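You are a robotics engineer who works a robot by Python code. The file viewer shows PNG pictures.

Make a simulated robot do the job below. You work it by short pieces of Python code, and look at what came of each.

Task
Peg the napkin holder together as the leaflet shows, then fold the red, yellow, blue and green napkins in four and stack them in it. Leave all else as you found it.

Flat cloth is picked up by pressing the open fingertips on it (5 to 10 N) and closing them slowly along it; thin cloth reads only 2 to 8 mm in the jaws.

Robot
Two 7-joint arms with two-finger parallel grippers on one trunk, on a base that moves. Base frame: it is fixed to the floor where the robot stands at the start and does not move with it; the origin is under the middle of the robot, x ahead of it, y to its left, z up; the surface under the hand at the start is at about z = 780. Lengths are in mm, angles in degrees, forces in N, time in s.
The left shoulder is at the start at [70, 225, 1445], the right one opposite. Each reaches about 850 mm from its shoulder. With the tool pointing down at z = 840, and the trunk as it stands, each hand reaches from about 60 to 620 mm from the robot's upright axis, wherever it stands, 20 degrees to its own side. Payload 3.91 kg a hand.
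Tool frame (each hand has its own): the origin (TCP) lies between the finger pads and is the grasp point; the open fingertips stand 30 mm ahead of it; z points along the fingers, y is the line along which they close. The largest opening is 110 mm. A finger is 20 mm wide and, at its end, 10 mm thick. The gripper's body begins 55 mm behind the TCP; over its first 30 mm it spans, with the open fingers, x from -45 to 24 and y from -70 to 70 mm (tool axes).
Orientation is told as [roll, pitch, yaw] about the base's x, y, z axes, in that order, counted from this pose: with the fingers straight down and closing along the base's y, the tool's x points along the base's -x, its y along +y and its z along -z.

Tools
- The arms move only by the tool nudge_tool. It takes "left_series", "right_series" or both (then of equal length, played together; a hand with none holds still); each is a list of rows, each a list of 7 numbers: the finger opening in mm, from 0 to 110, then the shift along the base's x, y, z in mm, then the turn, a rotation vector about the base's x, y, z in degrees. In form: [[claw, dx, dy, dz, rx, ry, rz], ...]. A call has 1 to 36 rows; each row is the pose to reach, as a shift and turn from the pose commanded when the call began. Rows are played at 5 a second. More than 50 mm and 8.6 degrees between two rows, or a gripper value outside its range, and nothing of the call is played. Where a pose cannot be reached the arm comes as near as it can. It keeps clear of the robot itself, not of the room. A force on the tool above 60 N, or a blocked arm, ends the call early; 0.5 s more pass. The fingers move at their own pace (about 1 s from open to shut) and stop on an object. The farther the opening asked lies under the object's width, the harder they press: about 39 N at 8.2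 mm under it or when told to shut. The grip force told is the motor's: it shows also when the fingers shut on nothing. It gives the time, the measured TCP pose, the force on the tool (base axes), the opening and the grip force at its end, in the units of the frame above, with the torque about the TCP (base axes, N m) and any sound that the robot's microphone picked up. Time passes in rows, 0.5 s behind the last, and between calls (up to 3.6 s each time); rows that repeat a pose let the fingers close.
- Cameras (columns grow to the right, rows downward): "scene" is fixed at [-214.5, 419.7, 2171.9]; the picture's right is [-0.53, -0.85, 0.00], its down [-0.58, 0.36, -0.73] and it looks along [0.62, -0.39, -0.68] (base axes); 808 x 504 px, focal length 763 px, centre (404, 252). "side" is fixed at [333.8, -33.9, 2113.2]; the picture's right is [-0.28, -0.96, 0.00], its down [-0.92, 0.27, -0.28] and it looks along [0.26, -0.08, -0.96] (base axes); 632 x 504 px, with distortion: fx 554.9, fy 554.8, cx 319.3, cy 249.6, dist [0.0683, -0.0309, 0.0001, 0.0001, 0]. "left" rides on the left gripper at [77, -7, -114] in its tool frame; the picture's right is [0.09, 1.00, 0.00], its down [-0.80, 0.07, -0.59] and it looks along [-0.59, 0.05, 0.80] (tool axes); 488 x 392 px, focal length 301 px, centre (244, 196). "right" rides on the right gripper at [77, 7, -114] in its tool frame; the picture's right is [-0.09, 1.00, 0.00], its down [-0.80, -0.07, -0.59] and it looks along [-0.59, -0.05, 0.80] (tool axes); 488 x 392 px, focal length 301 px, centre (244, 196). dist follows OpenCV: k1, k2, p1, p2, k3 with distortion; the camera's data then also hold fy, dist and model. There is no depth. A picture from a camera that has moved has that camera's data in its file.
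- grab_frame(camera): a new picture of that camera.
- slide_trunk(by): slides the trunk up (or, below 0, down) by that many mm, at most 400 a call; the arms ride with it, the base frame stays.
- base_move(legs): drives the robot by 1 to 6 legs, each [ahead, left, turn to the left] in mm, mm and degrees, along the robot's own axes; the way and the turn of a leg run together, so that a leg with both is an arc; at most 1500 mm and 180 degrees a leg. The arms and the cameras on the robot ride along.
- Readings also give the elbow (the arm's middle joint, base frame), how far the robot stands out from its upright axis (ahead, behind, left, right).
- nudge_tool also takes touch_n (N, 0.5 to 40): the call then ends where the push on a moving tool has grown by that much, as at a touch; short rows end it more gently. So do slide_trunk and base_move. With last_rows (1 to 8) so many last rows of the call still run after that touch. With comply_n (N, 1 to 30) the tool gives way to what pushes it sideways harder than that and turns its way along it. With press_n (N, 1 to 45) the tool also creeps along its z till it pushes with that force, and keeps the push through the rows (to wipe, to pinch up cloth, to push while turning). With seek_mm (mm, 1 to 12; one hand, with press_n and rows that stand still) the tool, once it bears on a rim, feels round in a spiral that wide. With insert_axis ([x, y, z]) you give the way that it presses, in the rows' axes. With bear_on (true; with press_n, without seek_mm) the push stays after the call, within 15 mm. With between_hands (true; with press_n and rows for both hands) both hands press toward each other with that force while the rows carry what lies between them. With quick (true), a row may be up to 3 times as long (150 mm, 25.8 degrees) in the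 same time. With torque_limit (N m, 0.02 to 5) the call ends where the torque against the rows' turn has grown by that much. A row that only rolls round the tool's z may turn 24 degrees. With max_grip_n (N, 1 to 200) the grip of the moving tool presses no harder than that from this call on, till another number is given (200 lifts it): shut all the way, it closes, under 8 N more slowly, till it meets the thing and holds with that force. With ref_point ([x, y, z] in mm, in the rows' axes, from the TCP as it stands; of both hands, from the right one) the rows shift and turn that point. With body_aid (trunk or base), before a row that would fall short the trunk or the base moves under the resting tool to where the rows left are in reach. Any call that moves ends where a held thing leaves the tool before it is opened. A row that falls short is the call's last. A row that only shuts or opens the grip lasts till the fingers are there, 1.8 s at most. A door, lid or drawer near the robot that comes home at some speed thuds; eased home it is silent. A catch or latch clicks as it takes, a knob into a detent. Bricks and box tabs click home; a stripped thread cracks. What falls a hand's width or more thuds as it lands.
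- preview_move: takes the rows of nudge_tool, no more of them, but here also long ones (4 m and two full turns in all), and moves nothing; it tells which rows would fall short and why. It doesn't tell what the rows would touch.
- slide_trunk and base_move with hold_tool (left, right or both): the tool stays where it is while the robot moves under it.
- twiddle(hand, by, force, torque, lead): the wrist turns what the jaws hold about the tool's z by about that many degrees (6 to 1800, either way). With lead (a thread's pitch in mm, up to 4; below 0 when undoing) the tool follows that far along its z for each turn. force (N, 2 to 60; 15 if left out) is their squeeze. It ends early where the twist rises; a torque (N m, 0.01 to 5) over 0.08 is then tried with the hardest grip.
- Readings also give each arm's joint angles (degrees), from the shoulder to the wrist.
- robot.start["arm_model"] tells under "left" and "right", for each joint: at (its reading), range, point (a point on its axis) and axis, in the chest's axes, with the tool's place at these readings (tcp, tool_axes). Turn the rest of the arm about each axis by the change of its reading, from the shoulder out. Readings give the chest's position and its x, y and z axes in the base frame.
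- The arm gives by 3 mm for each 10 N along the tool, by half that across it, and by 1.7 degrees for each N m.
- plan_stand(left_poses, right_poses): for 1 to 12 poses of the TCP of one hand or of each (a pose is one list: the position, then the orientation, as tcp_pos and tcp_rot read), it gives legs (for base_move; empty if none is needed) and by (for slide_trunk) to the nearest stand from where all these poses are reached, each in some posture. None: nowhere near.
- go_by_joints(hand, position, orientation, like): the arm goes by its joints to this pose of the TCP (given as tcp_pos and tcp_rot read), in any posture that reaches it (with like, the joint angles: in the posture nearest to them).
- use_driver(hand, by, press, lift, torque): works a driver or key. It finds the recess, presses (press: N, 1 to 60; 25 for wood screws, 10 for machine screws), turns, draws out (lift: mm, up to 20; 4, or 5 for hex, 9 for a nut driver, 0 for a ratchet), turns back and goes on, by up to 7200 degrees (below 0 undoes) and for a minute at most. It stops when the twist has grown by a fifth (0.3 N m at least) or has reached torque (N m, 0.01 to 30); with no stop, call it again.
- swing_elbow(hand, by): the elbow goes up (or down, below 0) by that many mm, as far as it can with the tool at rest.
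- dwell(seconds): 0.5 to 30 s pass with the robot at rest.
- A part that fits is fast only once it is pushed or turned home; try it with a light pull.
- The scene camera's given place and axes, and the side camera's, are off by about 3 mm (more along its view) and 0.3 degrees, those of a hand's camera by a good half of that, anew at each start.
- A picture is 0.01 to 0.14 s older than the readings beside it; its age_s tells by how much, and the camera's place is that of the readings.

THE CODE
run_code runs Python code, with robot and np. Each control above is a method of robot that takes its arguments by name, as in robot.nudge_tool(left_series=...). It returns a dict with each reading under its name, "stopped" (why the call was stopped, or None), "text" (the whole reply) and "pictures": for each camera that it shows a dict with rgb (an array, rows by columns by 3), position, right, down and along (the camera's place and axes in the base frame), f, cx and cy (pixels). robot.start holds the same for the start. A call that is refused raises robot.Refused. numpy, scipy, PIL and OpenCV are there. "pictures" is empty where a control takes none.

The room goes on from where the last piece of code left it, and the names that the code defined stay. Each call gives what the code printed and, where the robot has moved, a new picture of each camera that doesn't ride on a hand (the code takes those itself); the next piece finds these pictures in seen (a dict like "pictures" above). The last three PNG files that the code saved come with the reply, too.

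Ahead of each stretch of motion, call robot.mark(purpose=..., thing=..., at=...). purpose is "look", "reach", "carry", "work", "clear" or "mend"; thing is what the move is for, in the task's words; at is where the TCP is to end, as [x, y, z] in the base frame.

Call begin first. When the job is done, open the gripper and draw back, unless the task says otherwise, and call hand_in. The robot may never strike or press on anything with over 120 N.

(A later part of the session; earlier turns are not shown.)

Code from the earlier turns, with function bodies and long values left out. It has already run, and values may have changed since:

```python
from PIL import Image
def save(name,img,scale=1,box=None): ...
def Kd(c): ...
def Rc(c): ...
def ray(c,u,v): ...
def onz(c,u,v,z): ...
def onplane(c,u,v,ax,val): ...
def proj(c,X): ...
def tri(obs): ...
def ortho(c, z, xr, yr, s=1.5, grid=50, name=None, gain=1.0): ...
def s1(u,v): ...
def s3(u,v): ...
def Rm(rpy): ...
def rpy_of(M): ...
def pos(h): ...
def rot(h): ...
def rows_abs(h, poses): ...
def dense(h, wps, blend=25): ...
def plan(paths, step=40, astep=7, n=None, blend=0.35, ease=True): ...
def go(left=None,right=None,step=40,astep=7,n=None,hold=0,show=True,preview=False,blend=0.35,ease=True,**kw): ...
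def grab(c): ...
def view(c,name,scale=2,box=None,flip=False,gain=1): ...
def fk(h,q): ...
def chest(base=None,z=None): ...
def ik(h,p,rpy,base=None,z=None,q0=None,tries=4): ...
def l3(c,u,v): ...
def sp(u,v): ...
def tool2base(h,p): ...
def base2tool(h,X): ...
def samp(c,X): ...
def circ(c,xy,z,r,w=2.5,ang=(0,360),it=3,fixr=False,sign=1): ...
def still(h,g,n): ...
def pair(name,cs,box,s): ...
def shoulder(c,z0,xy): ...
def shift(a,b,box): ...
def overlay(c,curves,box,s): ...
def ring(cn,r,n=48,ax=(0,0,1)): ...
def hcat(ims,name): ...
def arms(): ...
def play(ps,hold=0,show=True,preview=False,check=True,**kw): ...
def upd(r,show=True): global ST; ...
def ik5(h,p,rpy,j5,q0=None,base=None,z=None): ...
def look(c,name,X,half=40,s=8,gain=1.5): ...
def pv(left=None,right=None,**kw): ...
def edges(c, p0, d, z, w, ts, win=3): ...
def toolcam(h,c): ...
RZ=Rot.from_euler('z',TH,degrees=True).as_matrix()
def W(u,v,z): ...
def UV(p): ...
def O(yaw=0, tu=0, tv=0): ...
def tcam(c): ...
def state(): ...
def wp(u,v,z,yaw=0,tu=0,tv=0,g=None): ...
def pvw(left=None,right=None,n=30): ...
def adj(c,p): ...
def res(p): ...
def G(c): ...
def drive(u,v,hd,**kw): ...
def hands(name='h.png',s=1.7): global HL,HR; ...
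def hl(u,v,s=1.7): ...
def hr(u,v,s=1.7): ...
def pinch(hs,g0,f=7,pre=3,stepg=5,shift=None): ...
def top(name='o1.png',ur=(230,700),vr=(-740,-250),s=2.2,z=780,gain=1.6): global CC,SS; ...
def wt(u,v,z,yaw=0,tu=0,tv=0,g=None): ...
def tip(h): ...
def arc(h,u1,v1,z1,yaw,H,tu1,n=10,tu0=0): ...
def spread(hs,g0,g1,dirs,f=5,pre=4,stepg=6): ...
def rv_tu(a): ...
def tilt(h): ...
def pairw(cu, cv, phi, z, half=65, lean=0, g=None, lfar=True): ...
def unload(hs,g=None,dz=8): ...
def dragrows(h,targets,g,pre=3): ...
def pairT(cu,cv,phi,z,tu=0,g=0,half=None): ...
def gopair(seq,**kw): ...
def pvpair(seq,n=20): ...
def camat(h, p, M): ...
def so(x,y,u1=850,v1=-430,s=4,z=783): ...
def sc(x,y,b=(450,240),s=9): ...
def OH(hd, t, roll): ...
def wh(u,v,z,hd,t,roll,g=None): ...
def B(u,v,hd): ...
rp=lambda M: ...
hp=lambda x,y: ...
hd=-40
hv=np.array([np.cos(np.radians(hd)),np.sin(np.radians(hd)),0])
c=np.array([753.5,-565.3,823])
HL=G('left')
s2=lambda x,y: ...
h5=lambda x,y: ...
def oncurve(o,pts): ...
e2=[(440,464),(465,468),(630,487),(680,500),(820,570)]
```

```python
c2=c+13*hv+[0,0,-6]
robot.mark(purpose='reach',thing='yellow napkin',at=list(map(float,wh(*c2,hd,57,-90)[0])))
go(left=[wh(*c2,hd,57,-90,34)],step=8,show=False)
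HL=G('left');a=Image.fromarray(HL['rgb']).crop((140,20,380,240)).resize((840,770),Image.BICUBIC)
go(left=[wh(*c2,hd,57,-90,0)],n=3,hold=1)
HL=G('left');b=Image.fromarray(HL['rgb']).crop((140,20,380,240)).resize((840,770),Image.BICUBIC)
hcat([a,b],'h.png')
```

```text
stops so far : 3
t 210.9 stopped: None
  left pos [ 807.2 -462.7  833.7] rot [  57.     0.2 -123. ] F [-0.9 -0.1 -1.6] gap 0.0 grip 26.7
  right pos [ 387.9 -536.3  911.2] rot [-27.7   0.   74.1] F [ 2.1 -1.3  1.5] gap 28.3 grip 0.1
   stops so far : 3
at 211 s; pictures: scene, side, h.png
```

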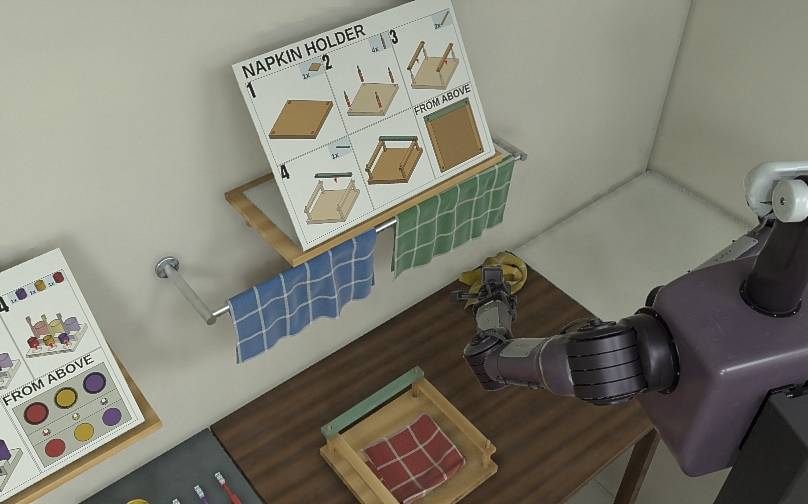

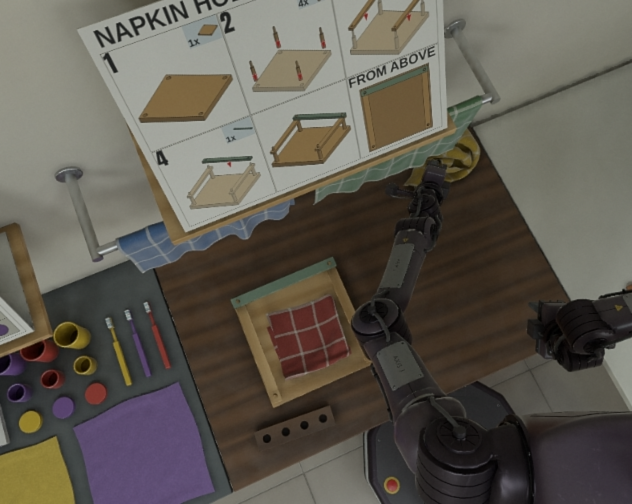

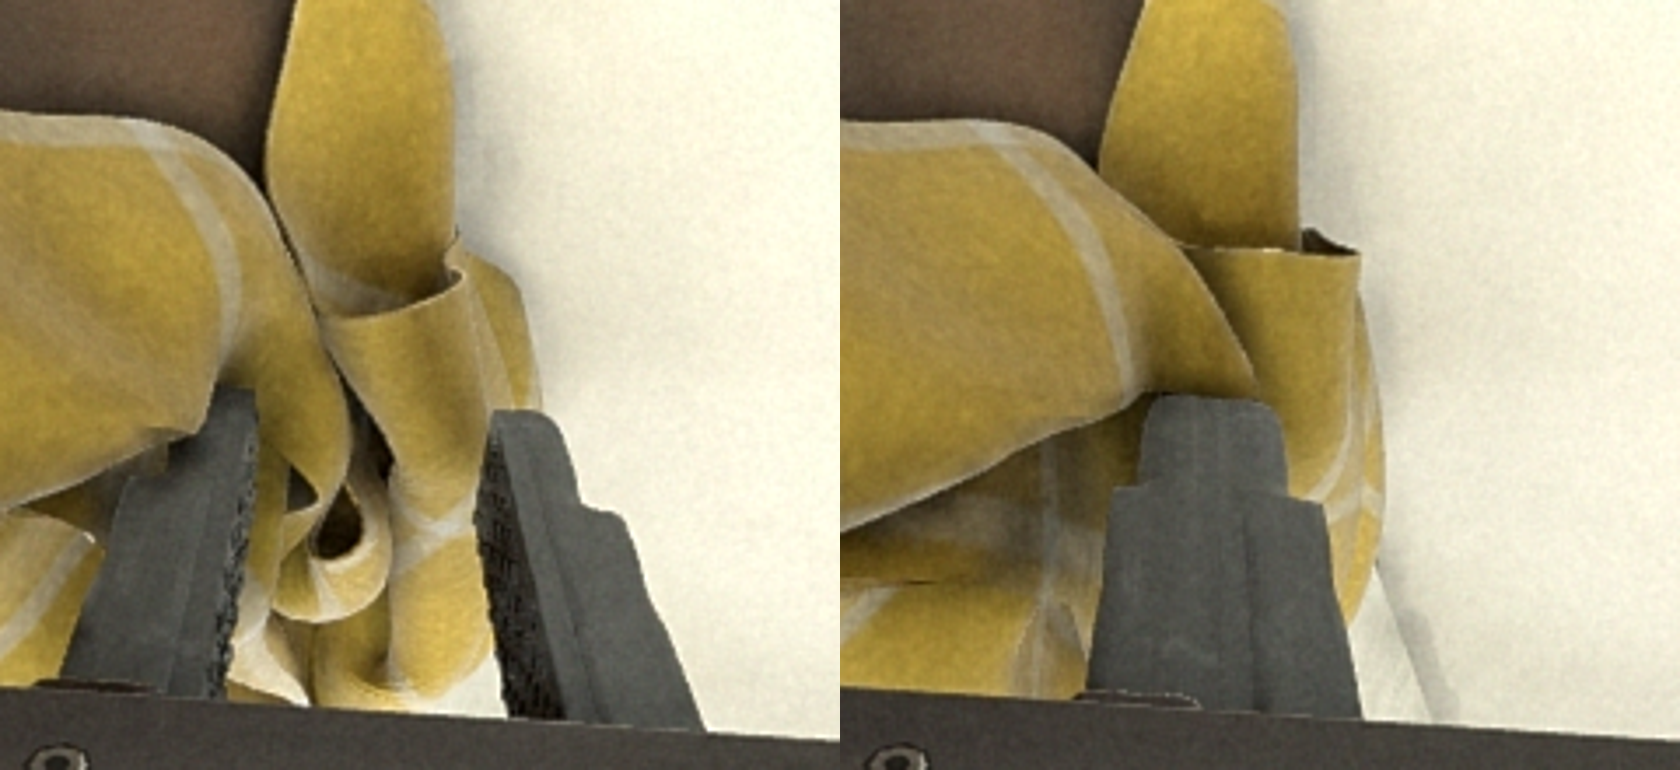

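```python
robot.mark(purpose='mend',thing='yellow napkin',at=list(map(float,wh(722,-490,840,-10,30,0)[0])))
go(left=[wh(742,-555,845,-38,52,-85,10),wh(725,-520,858,-25,40,-45,30),wh(718,-490,845,-10,30,0,44)],step=25,astep=8)
state()
HL=G('left');view(HL,'h.png',2.6);top('t.png',(640,880),(-760,-400),3.5,783,1.8)
```

```text
t 214.7 stopped: None
  left pos [ 756.5 -398.8  871.2] rot [  0.1 -29.9  -3.3] F [-0.6 -0.1 -0.4] gap 43.9 grip 0.0
  right pos [ 387.9 -536.4  911.2] rot [-27.7   0.   74.1] F [ 1.5 -1.1  1. ] gap 28.3 grip 0.1
   stops so far : 3
left uvz [ 702.3 -488.   871.2] rot [  0.1 -29.9  -3.3] gap 43.9 F [-0.6 -0.  -0.4] q [25, 6, -24, 68, 4, -64, 31]
right uvz [ 319.6 -579.7  911.2] rot [-27.7   0.   74.1] gap 28.3 F [ 1.4 -1.3  1. ] q [72, 22, -113, 121, -80, -57, 103]
base uv [  41. -386.] heading -15.5 chest z 1324.8
at 215 s; pictures: scene, side, h.png, t.png
```

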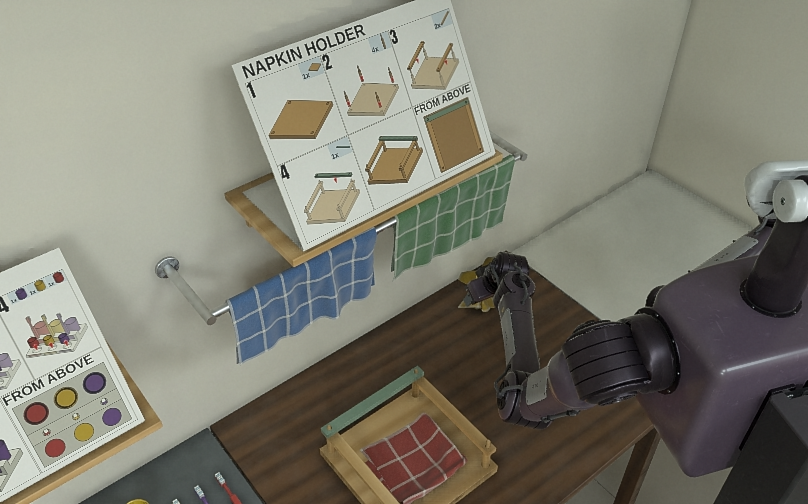

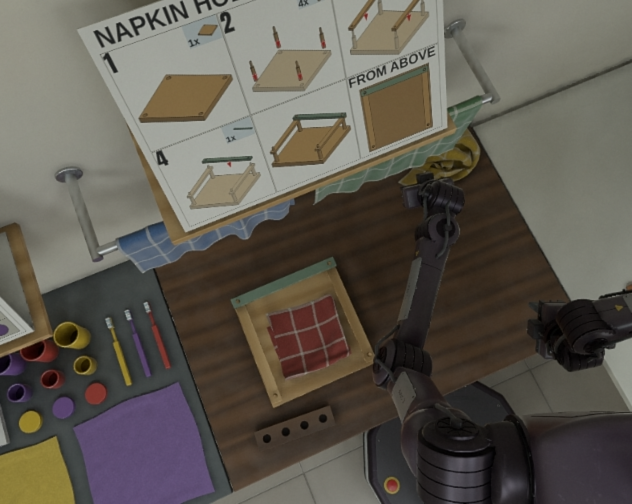

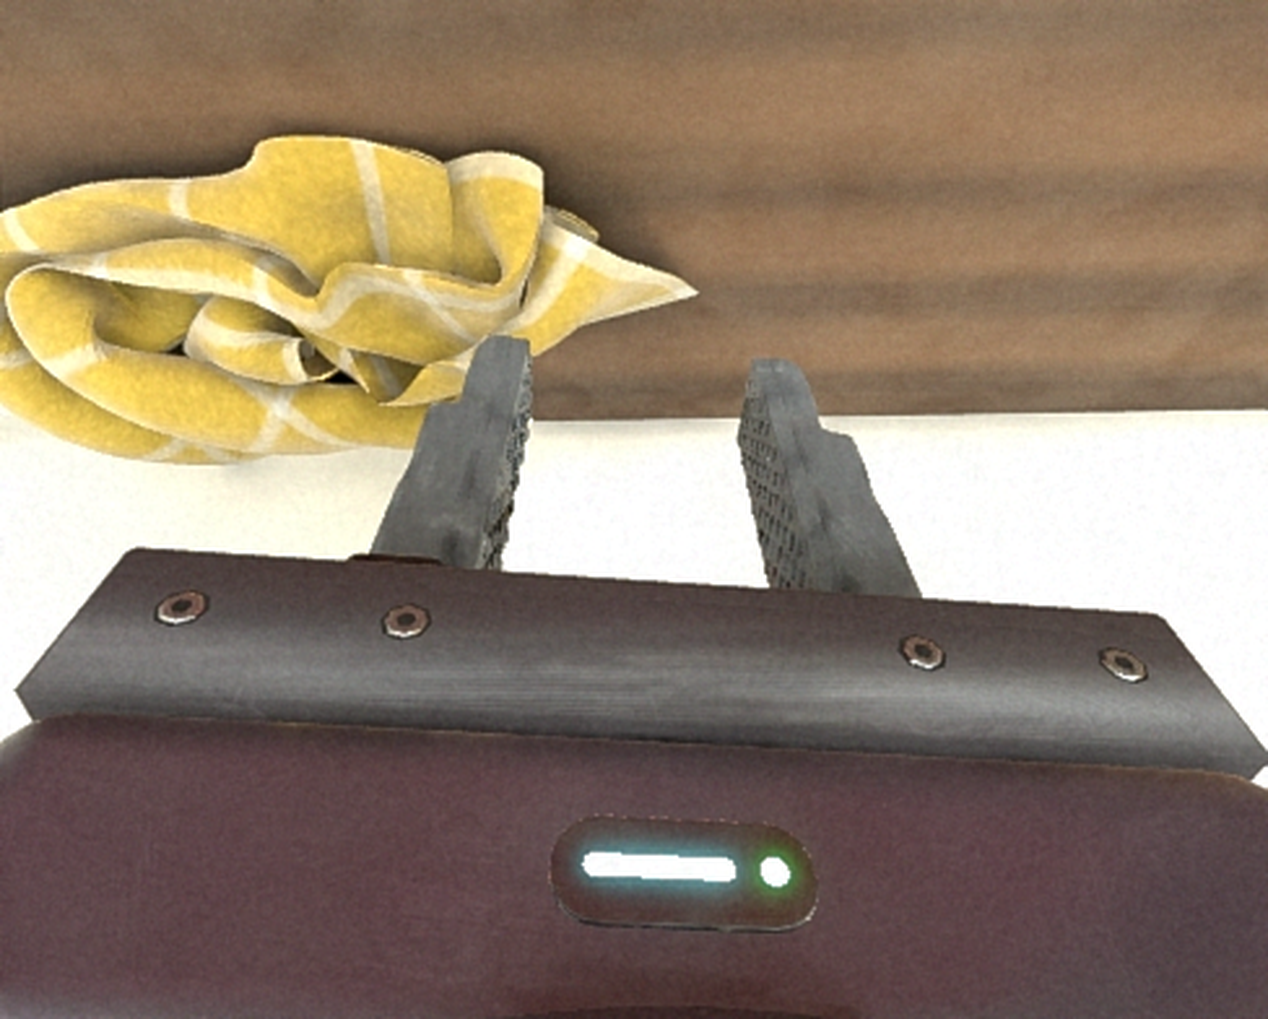

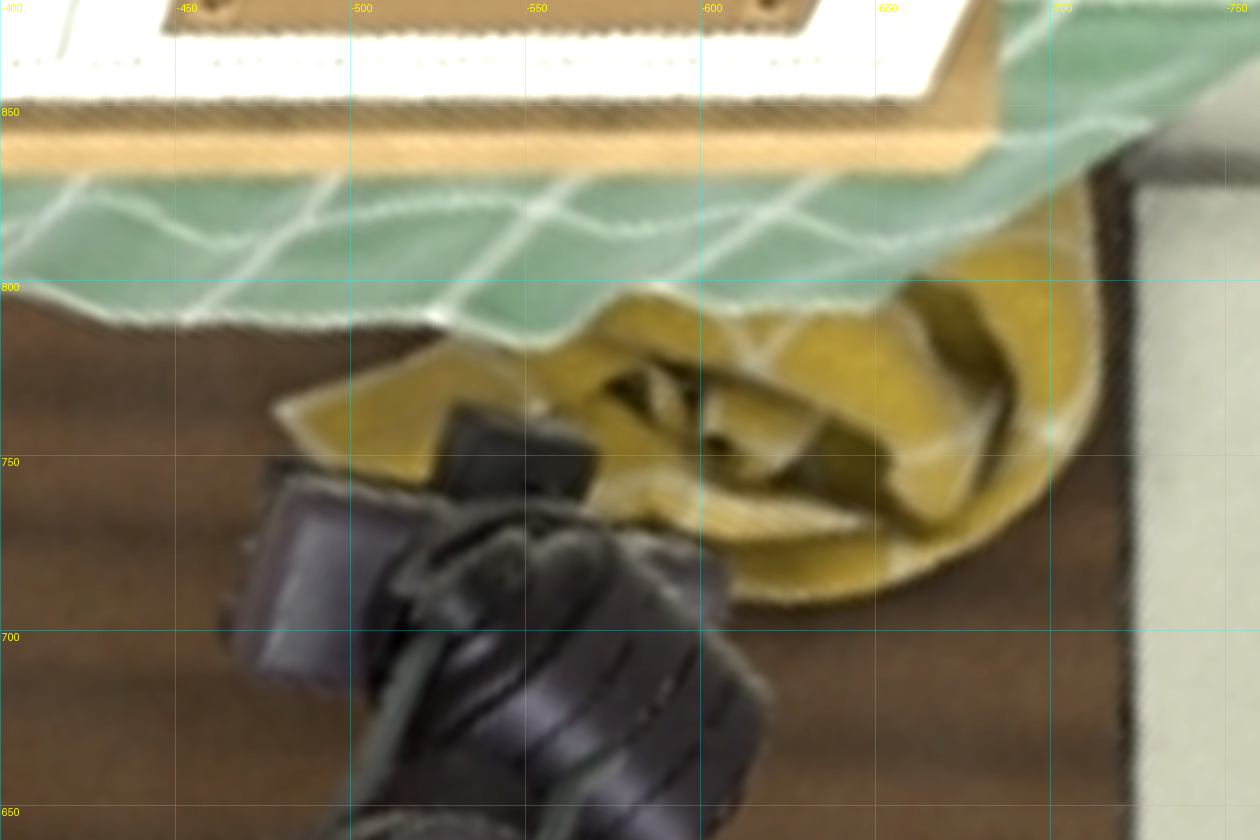

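```python
s2=lambda x,y:so(x,y,880,-400,3.5,783)
print('A',tri([s2(273,410),hp(698,292)]))
e=[(273,410),(330,465),(430,485)]
for p in[(650,270),(600,247),(575,235)]:print(p,oncurve(hp(*p),e))
e=[(273,410),(450,343),(470,335)]
for p in[(640,308),(585,322),(540,352)]:print(p,oncurve(hp(*p),e))
view(HL,'h.png',7,(150,40,300,170));view(CC,'s.png',9,(440,235,545,330),gain=1.4)
```

```text
A (array([ 763.8, -478.9,  780.5]), [0.1, 0.1])
(650, 270) (array([ 748.6, -491.7,  784.8]), [0.0, 0.0])
(600, 247) (array([ 747.1, -505.8,  777.3]), [0.1, 0.1])
(575, 235) (array([ 747.5, -513.3,  772.2]), [0.1, 0.1])
(640, 308) (array([ 770.6, -496.9,  780.3]), [0.1, 0.1])
(585, 322) (array([ 777.8, -515.2,  779.6]), [0.3, 0.3])
(540, 352) (array([ 781.4, -529.4,  787.8]), [0.0, 0.0])
at 215 s; pictures: h.png, s.png
```

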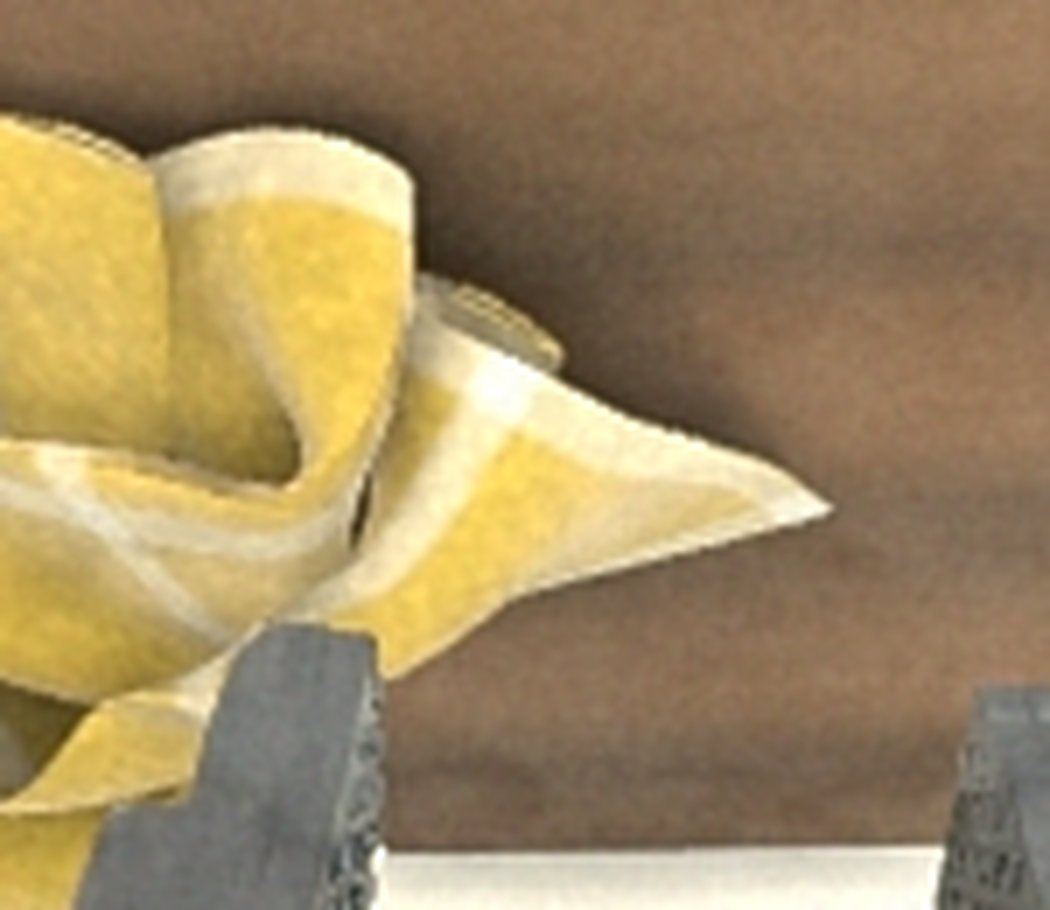

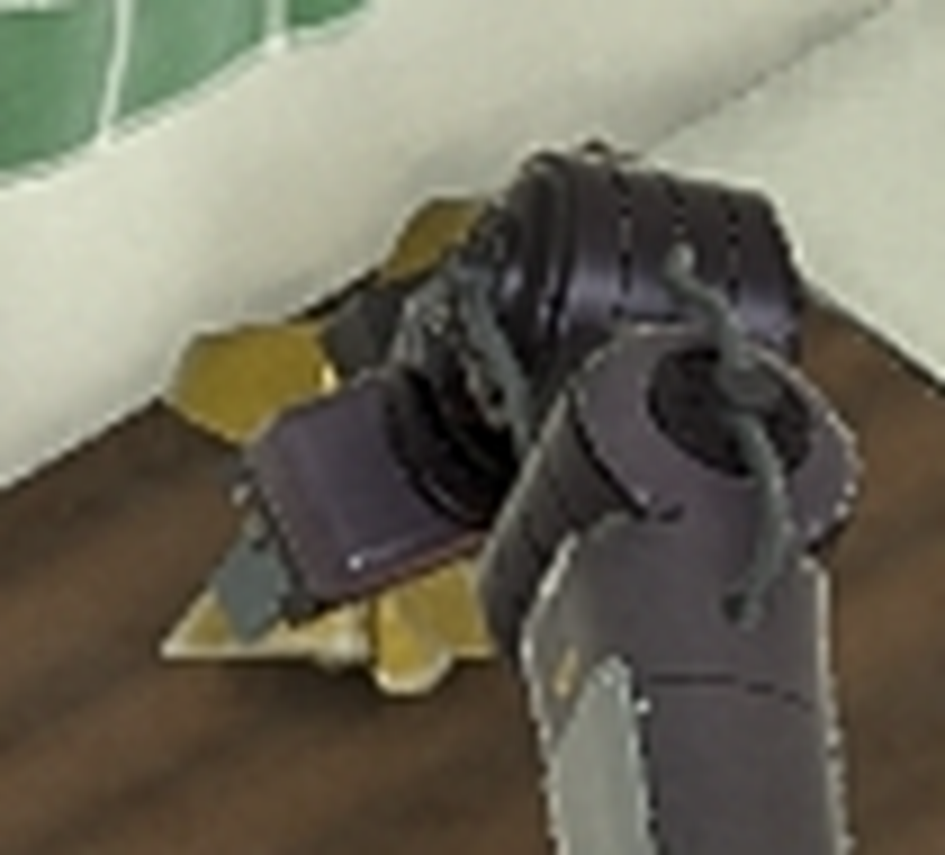

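```python
h7=lambda x,y:(HL,150+x/7,40+y/7);c9=lambda x,y:sc(x,y,(440,235))
print('A',tri([h7(833,510),c9(161,654)]))
print('stripe',tri([h7(512,355),c9(325,660)]))
def oncurve2(o,f,pts):
    best=None
    for a,b in zip(pts[:-1],pts[1:]):
        for t in np.linspace(0,1,60):
            r=tri([o,f(*(np.array(a)*(1-t)+np.array(b)*t))])
            if best is None or r[1][0]<best[1][0]:best=r
    return best
for p in[(770,462),(690,432),(600,395),(560,375),(440,318)]:print(p,oncurve2(h7(*p),c9,[(161,655),(325,660),(370,655)]),oncurve2(h7(*p),s2,[(273,410),(330,465),(430,485)]))
print('pleat',tri([h7(412,185),c9(385,685)]),tri([h7(290,128),c9(430,690)]))
```

```text
A (array([ 764.7, -478.4,  779.9]), [0.3, 0.3])
stripe (array([ 730.5, -507.6,  787.7]), [0.9, 0.9])
(770, 462) (array([ 772.6, -486.3,  766.9]), [0.2, 0.2]) (array([ 758.8, -485.2,  778.4]), [0.0, 0.0])
(690, 432) (array([ 711.9, -488.4,  815. ]), [0.0, 0.0]) (array([ 748.9, -492.8,  782.5]), [0.0, 0.0])
(600, 395) (array([ 712.1, -496. ,  810.6]), [0.0, 0.0]) (array([ 747.3, -502.1,  778.6]), [0.1, 0.1])
(560, 375) (array([ 714.3, -499.9,  806.3]), [0.0, 0.0]) (array([ 747.6, -506.6,  775.5]), [0.1, 0.1])
(440, 318) (array([ 719.7, -512.2,  794.2]), [0.0, 0.0]) (array([ 748.4, -520.3,  766.3]), [0.1, 0.1])
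pleat (array([ 713.6, -514.5,  785.3]), [0.5, 0.5]) (array([ 704.6, -522.7,  786.7]), [0.4, 0.4])
at 215 s; pictures: none, as the robot has not moved
```

```python
robot.mark(purpose='reach',thing='yellow napkin',at=list(map(float,wh(765,-503,789,-15,31,0)[0])))
go(left=[wh(756,-501,812,-15,31,0,38),wh(763,-502.5,791,-15,31,0,38)],step=20,show=False);state()
HL=G('left');a=Image.fromarray(HL['rgb']).crop((140,20,380,240)).resize((840,770),Image.BICUBIC)
robot.mark(purpose='work',thing='yellow napkin',at=list(map(float,wh(765,-503,786,-15,31,0)[0])))
pinch(['left'],38,7)
HL=G('left');b=Image.fromarray(HL['rgb']).crop((140,20,380,240)).resize((840,770),Image.BICUBIC)
hcat([a,b],'h.png');print(tip('left'))
```

```text
stops so far : 3
left uvz [ 748.8 -498.3  816.7] rot [ -0.1 -31.2  -7.8] gap 38.0 F [-0.7  0.9 -0.1] q [37, 2, -22, 40, 0, -46, 29]
right uvz [ 319.5 -579.6  911.2] rot [-27.7   0.   74.1] gap 28.3 F [ 1.3 -1.2  0.8] q [72, 22, -113, 121, -80, -57, 103]
base uv [  41. -386.] heading -15.5 chest z 1324.8
   stops so far : 3
None
left uvz [ 754.  -501.9  812.8] rot [ -0.3 -31.2  -7.8] gap 0.0 F [-1.3 -0.1  6.9] q [39, 1, -22, 35, -1, -43, 28]
right uvz [ 319.  -579.7  911.4] rot [-27.7   0.   74.1] gap 28.3 F [ 1.3 -1.3  1. ] q [72, 22, -113, 121, -79, -57, 103]
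base uv [  41. -386.] heading -15.5 chest z 1324.8
[ 768.93548328 -506.04638211  787.13942395]
at 224 s; pictures: scene, side, h.png
```

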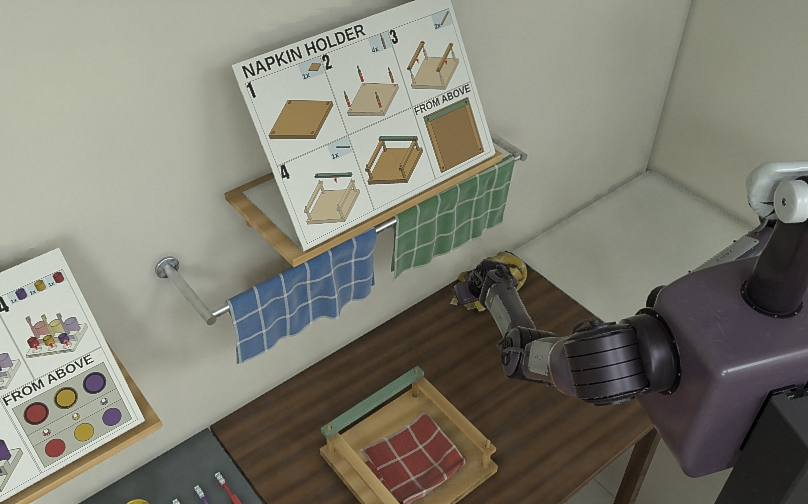

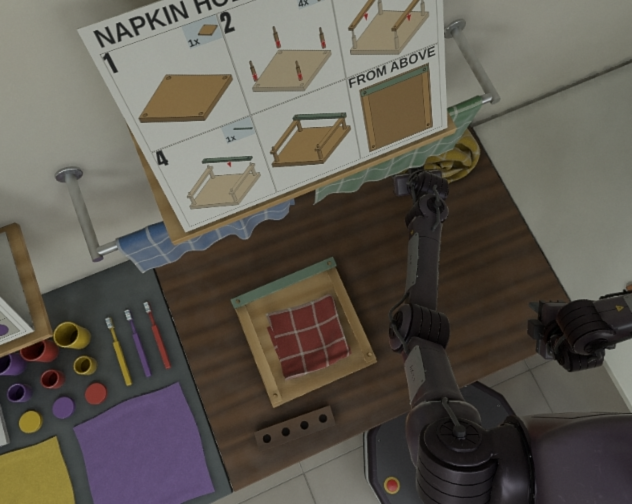

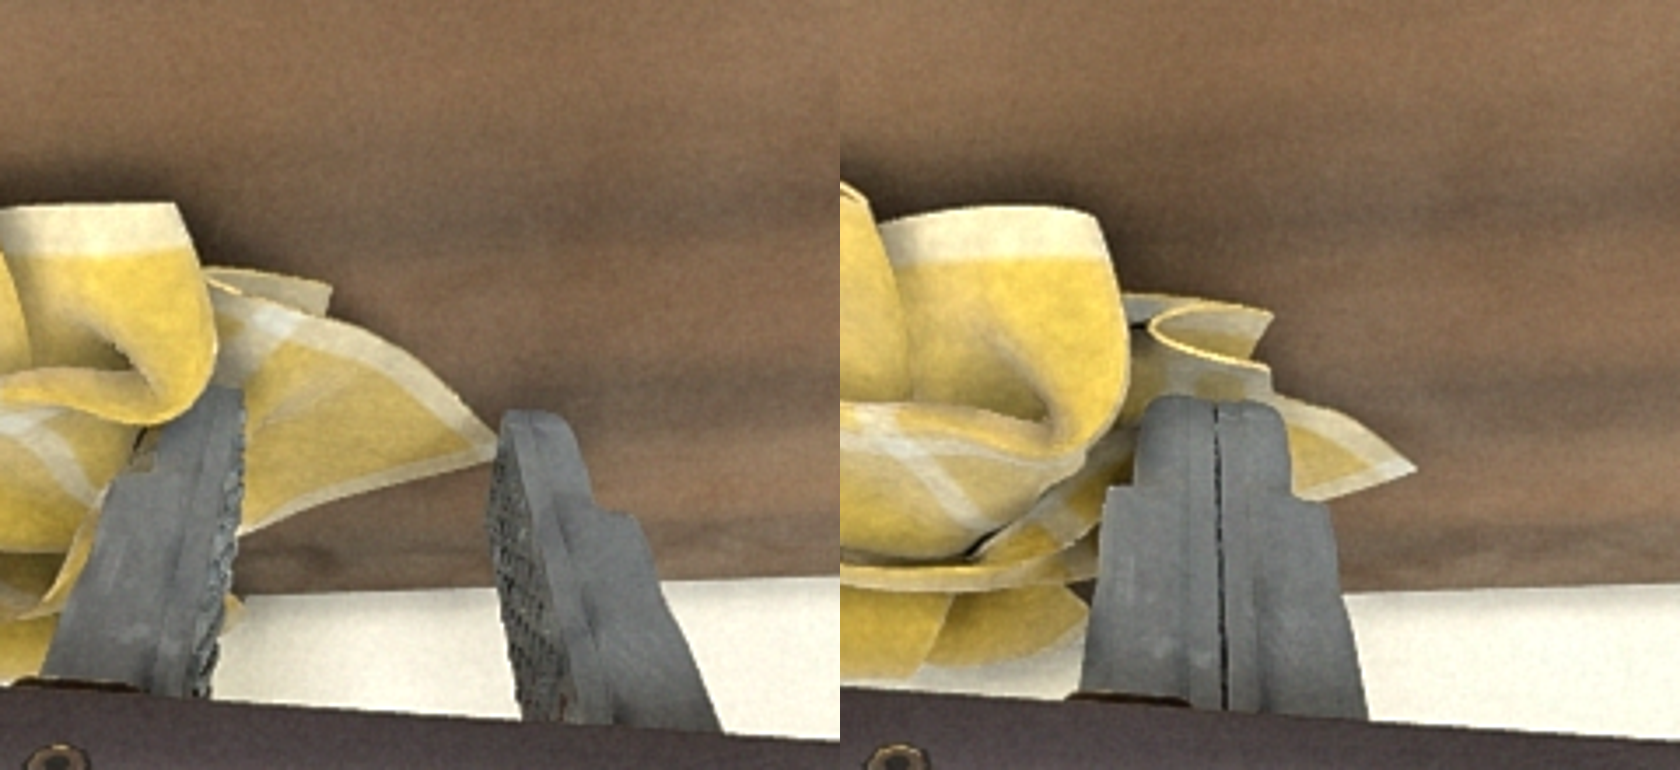

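```python
robot.mark(purpose='mend',thing='yellow napkin',at=list(map(float,wh(750,-528,792,-15,30,0)[0])))
go(left=[wh(756,-503,812,-15,31,0,10),wh(738,-515,834,-15,30,0,56),wh(733,-524,826,-15,30,0,58)],step=14,show=False);state()
HL=G('left');view(HL,'h.png',2.6)
def fingers(h,c,w,g,name,s=2.6):
    # draws where the fingertips of waypoint w would be
    p=UV(w[0]);M=RZ.T@w[1];cur=[]
    for sg in(-1,1):
        pts=[p+M@np.array([x,sg*y,z]) for x in np.linspace(-10,10,9) for y in(g/2,g/2+10) for z in(30,)]+[p+M@np.array([x,sg*g/2,z]) for x in(-10,10) for z in np.linspace(0,30,10)]
        cur.append((pts,'red' if sg>0 else 'blue'))
    im=overlay(c,cur,(0,0,c['rgb'].shape[1],c['rgb'].shape[0]),3);im.save(name)
fingers('left',HL,wh(750,-528,792,-15,30,0),58,'h.png')
```

```text
stops so far : 3
left uvz [ 717.8 -517.2  847.2] rot [  0.2 -29.8  -8.1] gap 56.9 F [ 0.5  1.3 -0.3] q [31, 2, -24, 54, 1, -56, 29]
right uvz [ 319.6 -579.9  911.2] rot [-27.7   0.   74.1] gap 28.3 F [ 0.9 -0.8  0.4] q [72, 22, -113, 121, -80, -57, 103]
base uv [  41. -386.] heading -15.5 chest z 1324.8
at 226 s; pictures: scene, side, h.png
```

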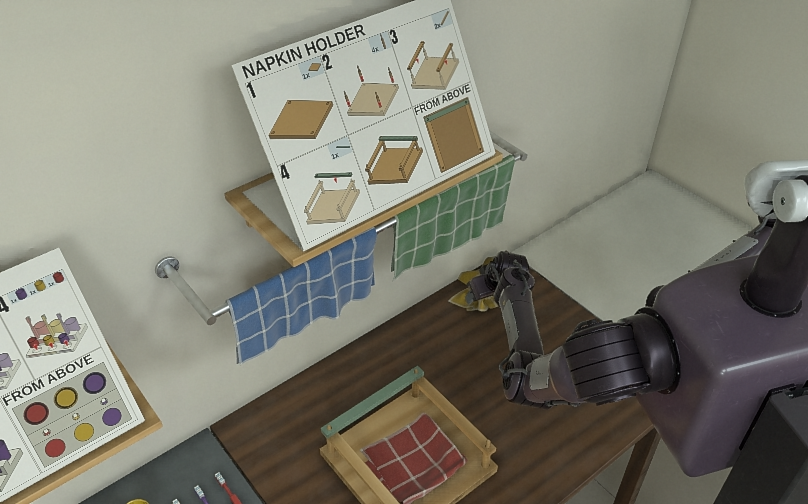

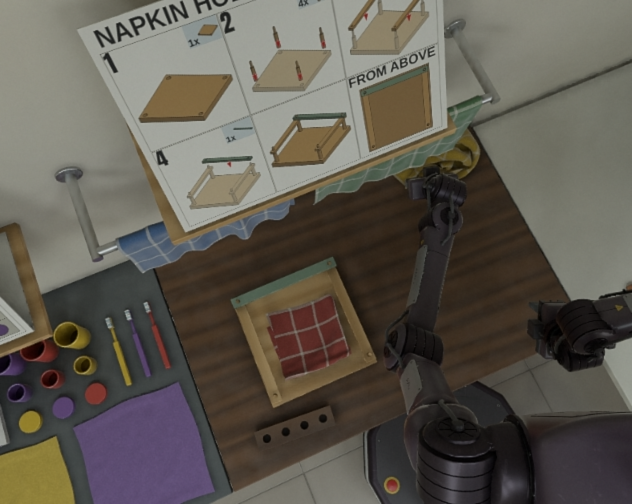

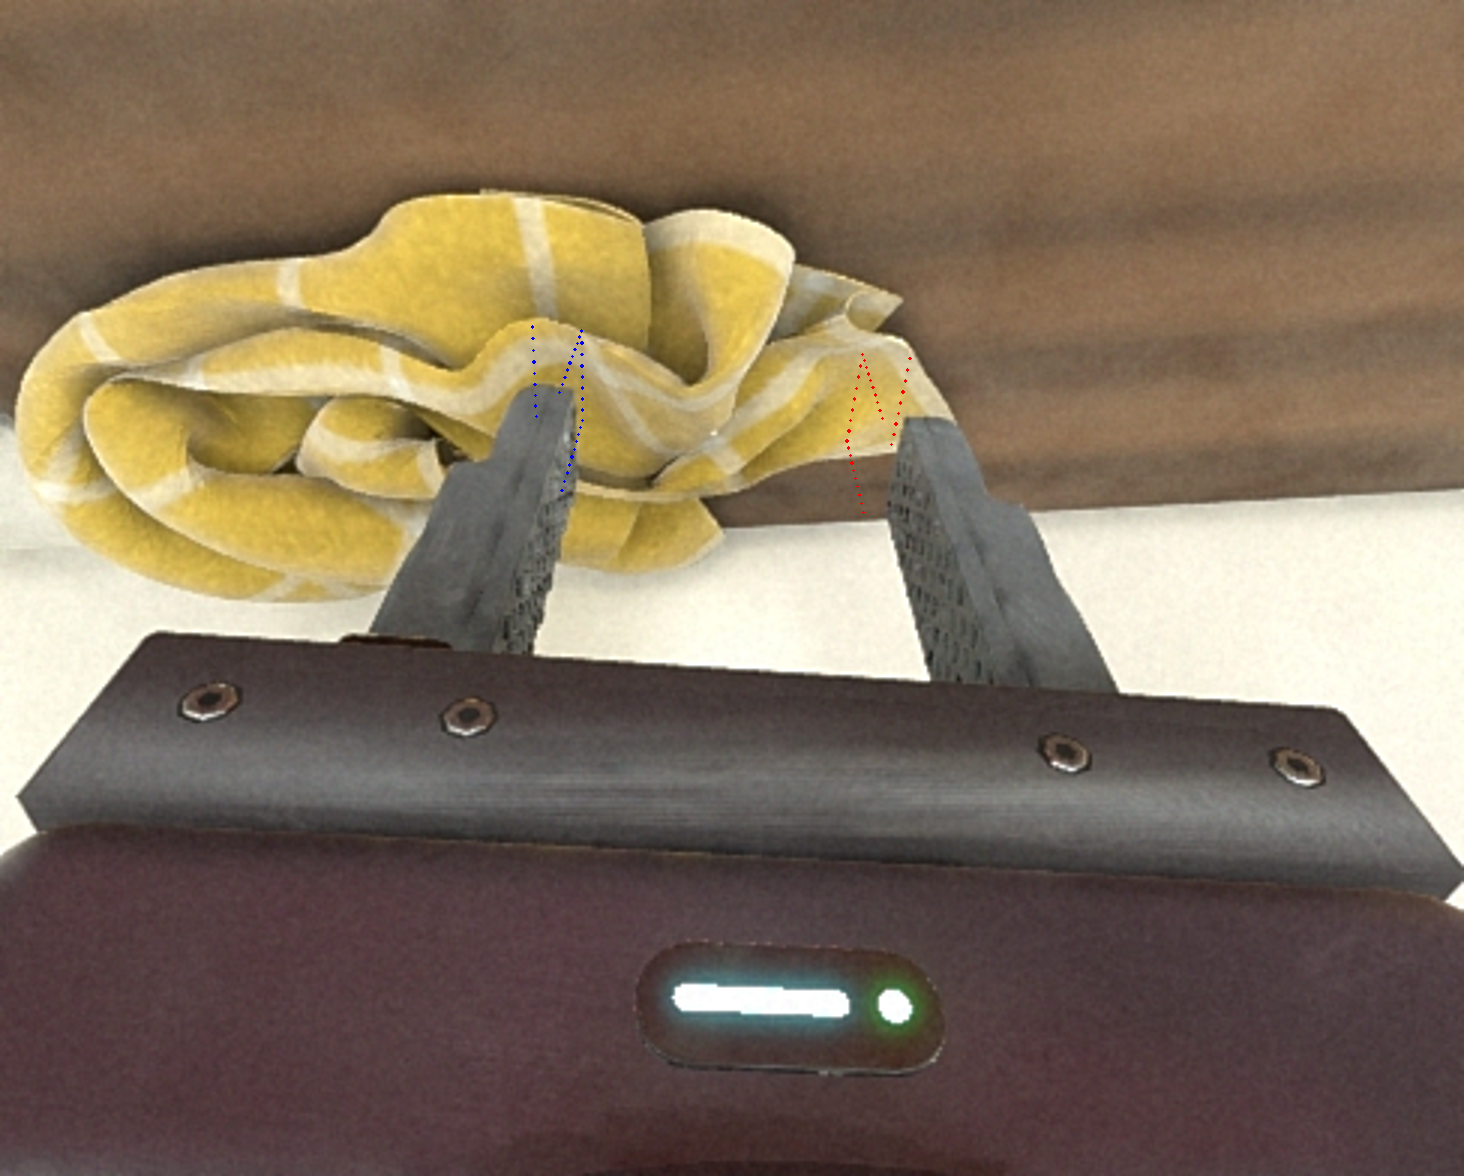

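```python
robot.mark(purpose='reach',thing='yellow napkin',at=list(map(float,wh(741,-522,792,-15,28,0)[0])))
go(left=[wh(739,-522,815,-15,28,0,58),wh(740,-522,793,-15,28,0,58)],step=14,show=False)
pinch(['left'],58,5,pre=1,stepg=9)
HL=G('left');view(HL,'h.png',2.2);print(tip('left'))
```

```text
stops so far : 3
   stops so far : 3
None
left uvz [ 732.9 -521.2  813.4] rot [  0.1 -28.3  -7.8] gap 4.4 F [0.2 1.1 4.5] q [39, -1, -22, 36, 1, -48, 29]
right uvz [ 319.  -579.6  911.3] rot [-27.7   0.   74.1] gap 28.3 F [ 0.7 -0.6  0.4] q [72, 22, -113, 121, -79, -57, 103]
base uv [  41. -386.] heading -15.5 chest z 1324.8
[ 746.70806819 -524.79088993  786.98571963]
at 236 s; pictures: scene, side, h.png
```

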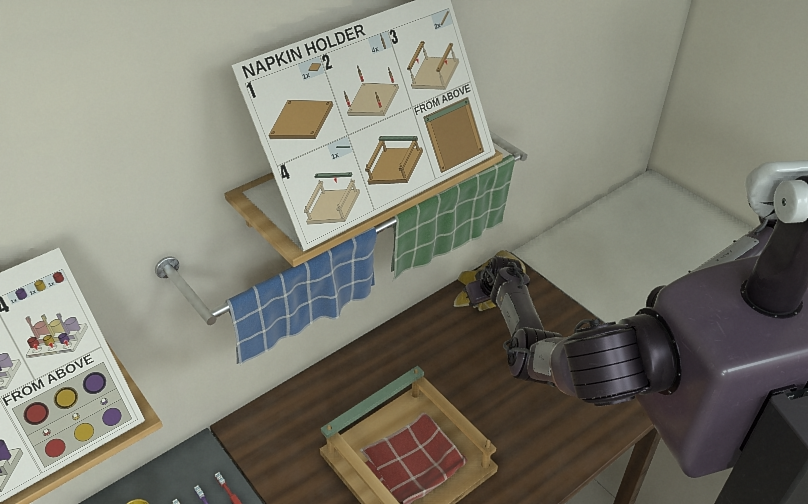

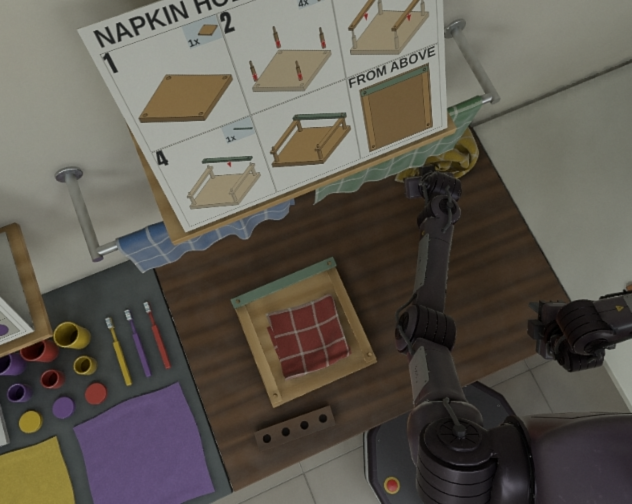

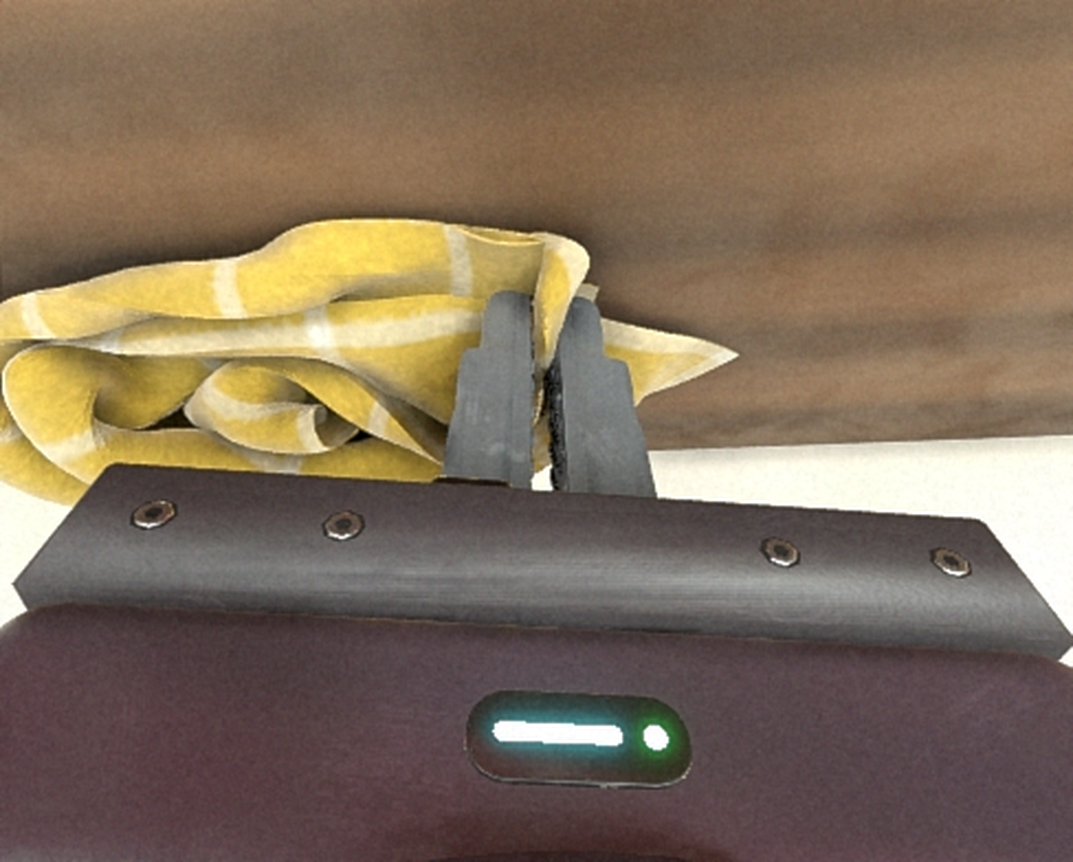

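```python
Lw=[wh(715,-515,840,-15,30,0,0),wh(590,-470,950,-15,42,0,0),wh(500,-430,1100,-15,58,0,0),wh(480,-420,1215,-15,70,0,0)]
print(pvw(Lw))
robot.mark(purpose='carry',thing='yellow napkin',at=list(map(float,Lw[-1][0])))
go(left=Lw,step=38);state()
SS=G('side');CC=G('scene');HL=G('left');HR=G('right')
view(CC,'s.png',4,(380,130,680,450),gain=1.3);view(HL,'h.png',2)
```

```text
left hand would fall short: row 25, 26, 27, 28, 29, 30 (row 25: joint 3, 4 at its end (1 is at the shoulder); short by 15.0 mm and 2.0 degrees; the last pose is in reach with the trunk moved by -200.0 mm; with body_aid the robot looks for a place from which the rows are in reach)
Traceback (most recent call last):
  File "code110", line 4, in <module>
    go(left=Lw,step=38);state()
    ~~^^^^^^^^^^^^^^^^^
  File "code5", line 71, in go
    return play(plan(paths,step,astep,n,blend,ease),hold,show,preview,**kw)
  File "code31", line 7, in play
    if not r['text'].startswith('every row is in reach'): raise RuntimeError(r['text'])
                                                          ^^^^^^^^^^^^^^^^^^^^^^^^^^^^^
RuntimeError: left hand would fall short: row 13, 14, 15 (row 13: joint 4, 5 at its end (1 is at the shoulder); short by 39.0 mm and 4.0 degrees; the last pose is in reach with the trunk moved by -200.0 mm; with body_aid the robot looks for a place from which the rows are in reach)
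at 236 s; pictures: scene, side
```

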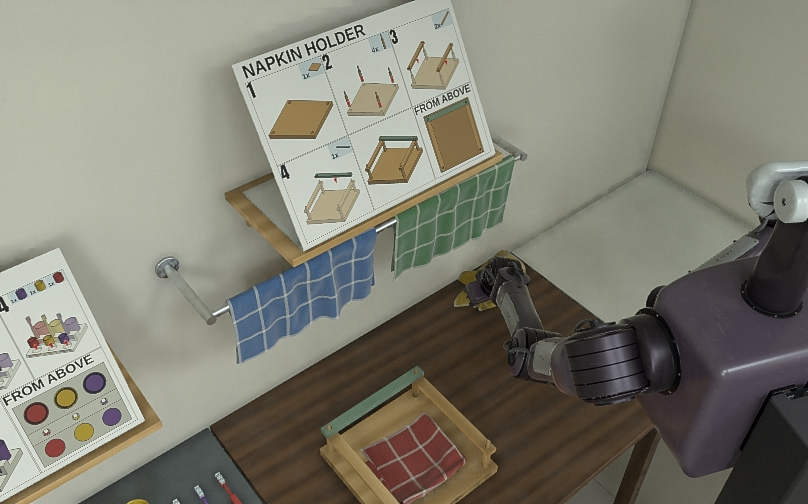

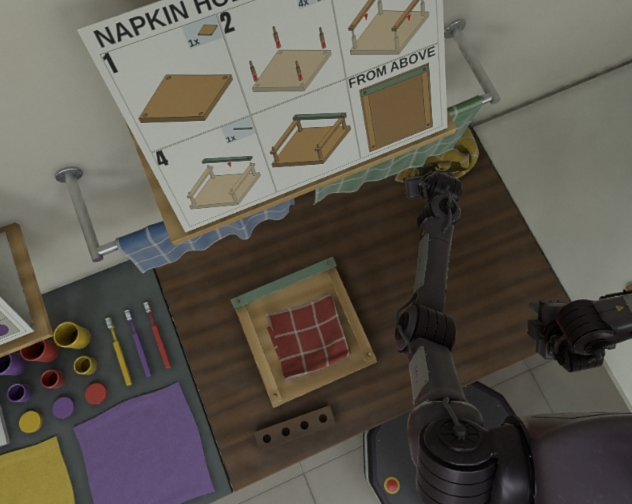

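```python
Lw=[wh(715,-520,840,-17,30,0,0),wh(600,-500,950,-25,48,0,0),wh(520,-490,1085,-35,75,0,0)]
print(pvw(Lw))
robot.mark(purpose='carry',thing='yellow napkin',at=list(map(float,Lw[-1][0]+[0,0,110])))
go(left=Lw,step=38,show=False)
upd(robot.slide_trunk(by=110),show=False);state()
SS=G('side');CC=G('scene');HL=G('left');HR=G('right')
view(CC,'s.png',4,(380,130,680,450),gain=1.3);view(HL,'h.png',2)
```

```text
every row is in reach
   stops so far : 3
   stops so far : 3
left uvz [ 495.1 -472.  1198.1] rot [  0.4 -74.7 -28.6] gap 4.2 F [ 0.3  1.2 -1.2] q [-1, 42, -53, 135, 45, -37, 10]
right uvz [ 320.1 -579.  1020.3] rot [-27.7   0.1  74.1] gap 28.3 F [ 0.2 -1.2  1.4] q [72, 22, -113, 121, -79, -57, 102]
base uv [  41. -386.] heading -15.5 chest z 1435.2
at 241 s; pictures: scene, side, s.png, h.png
```

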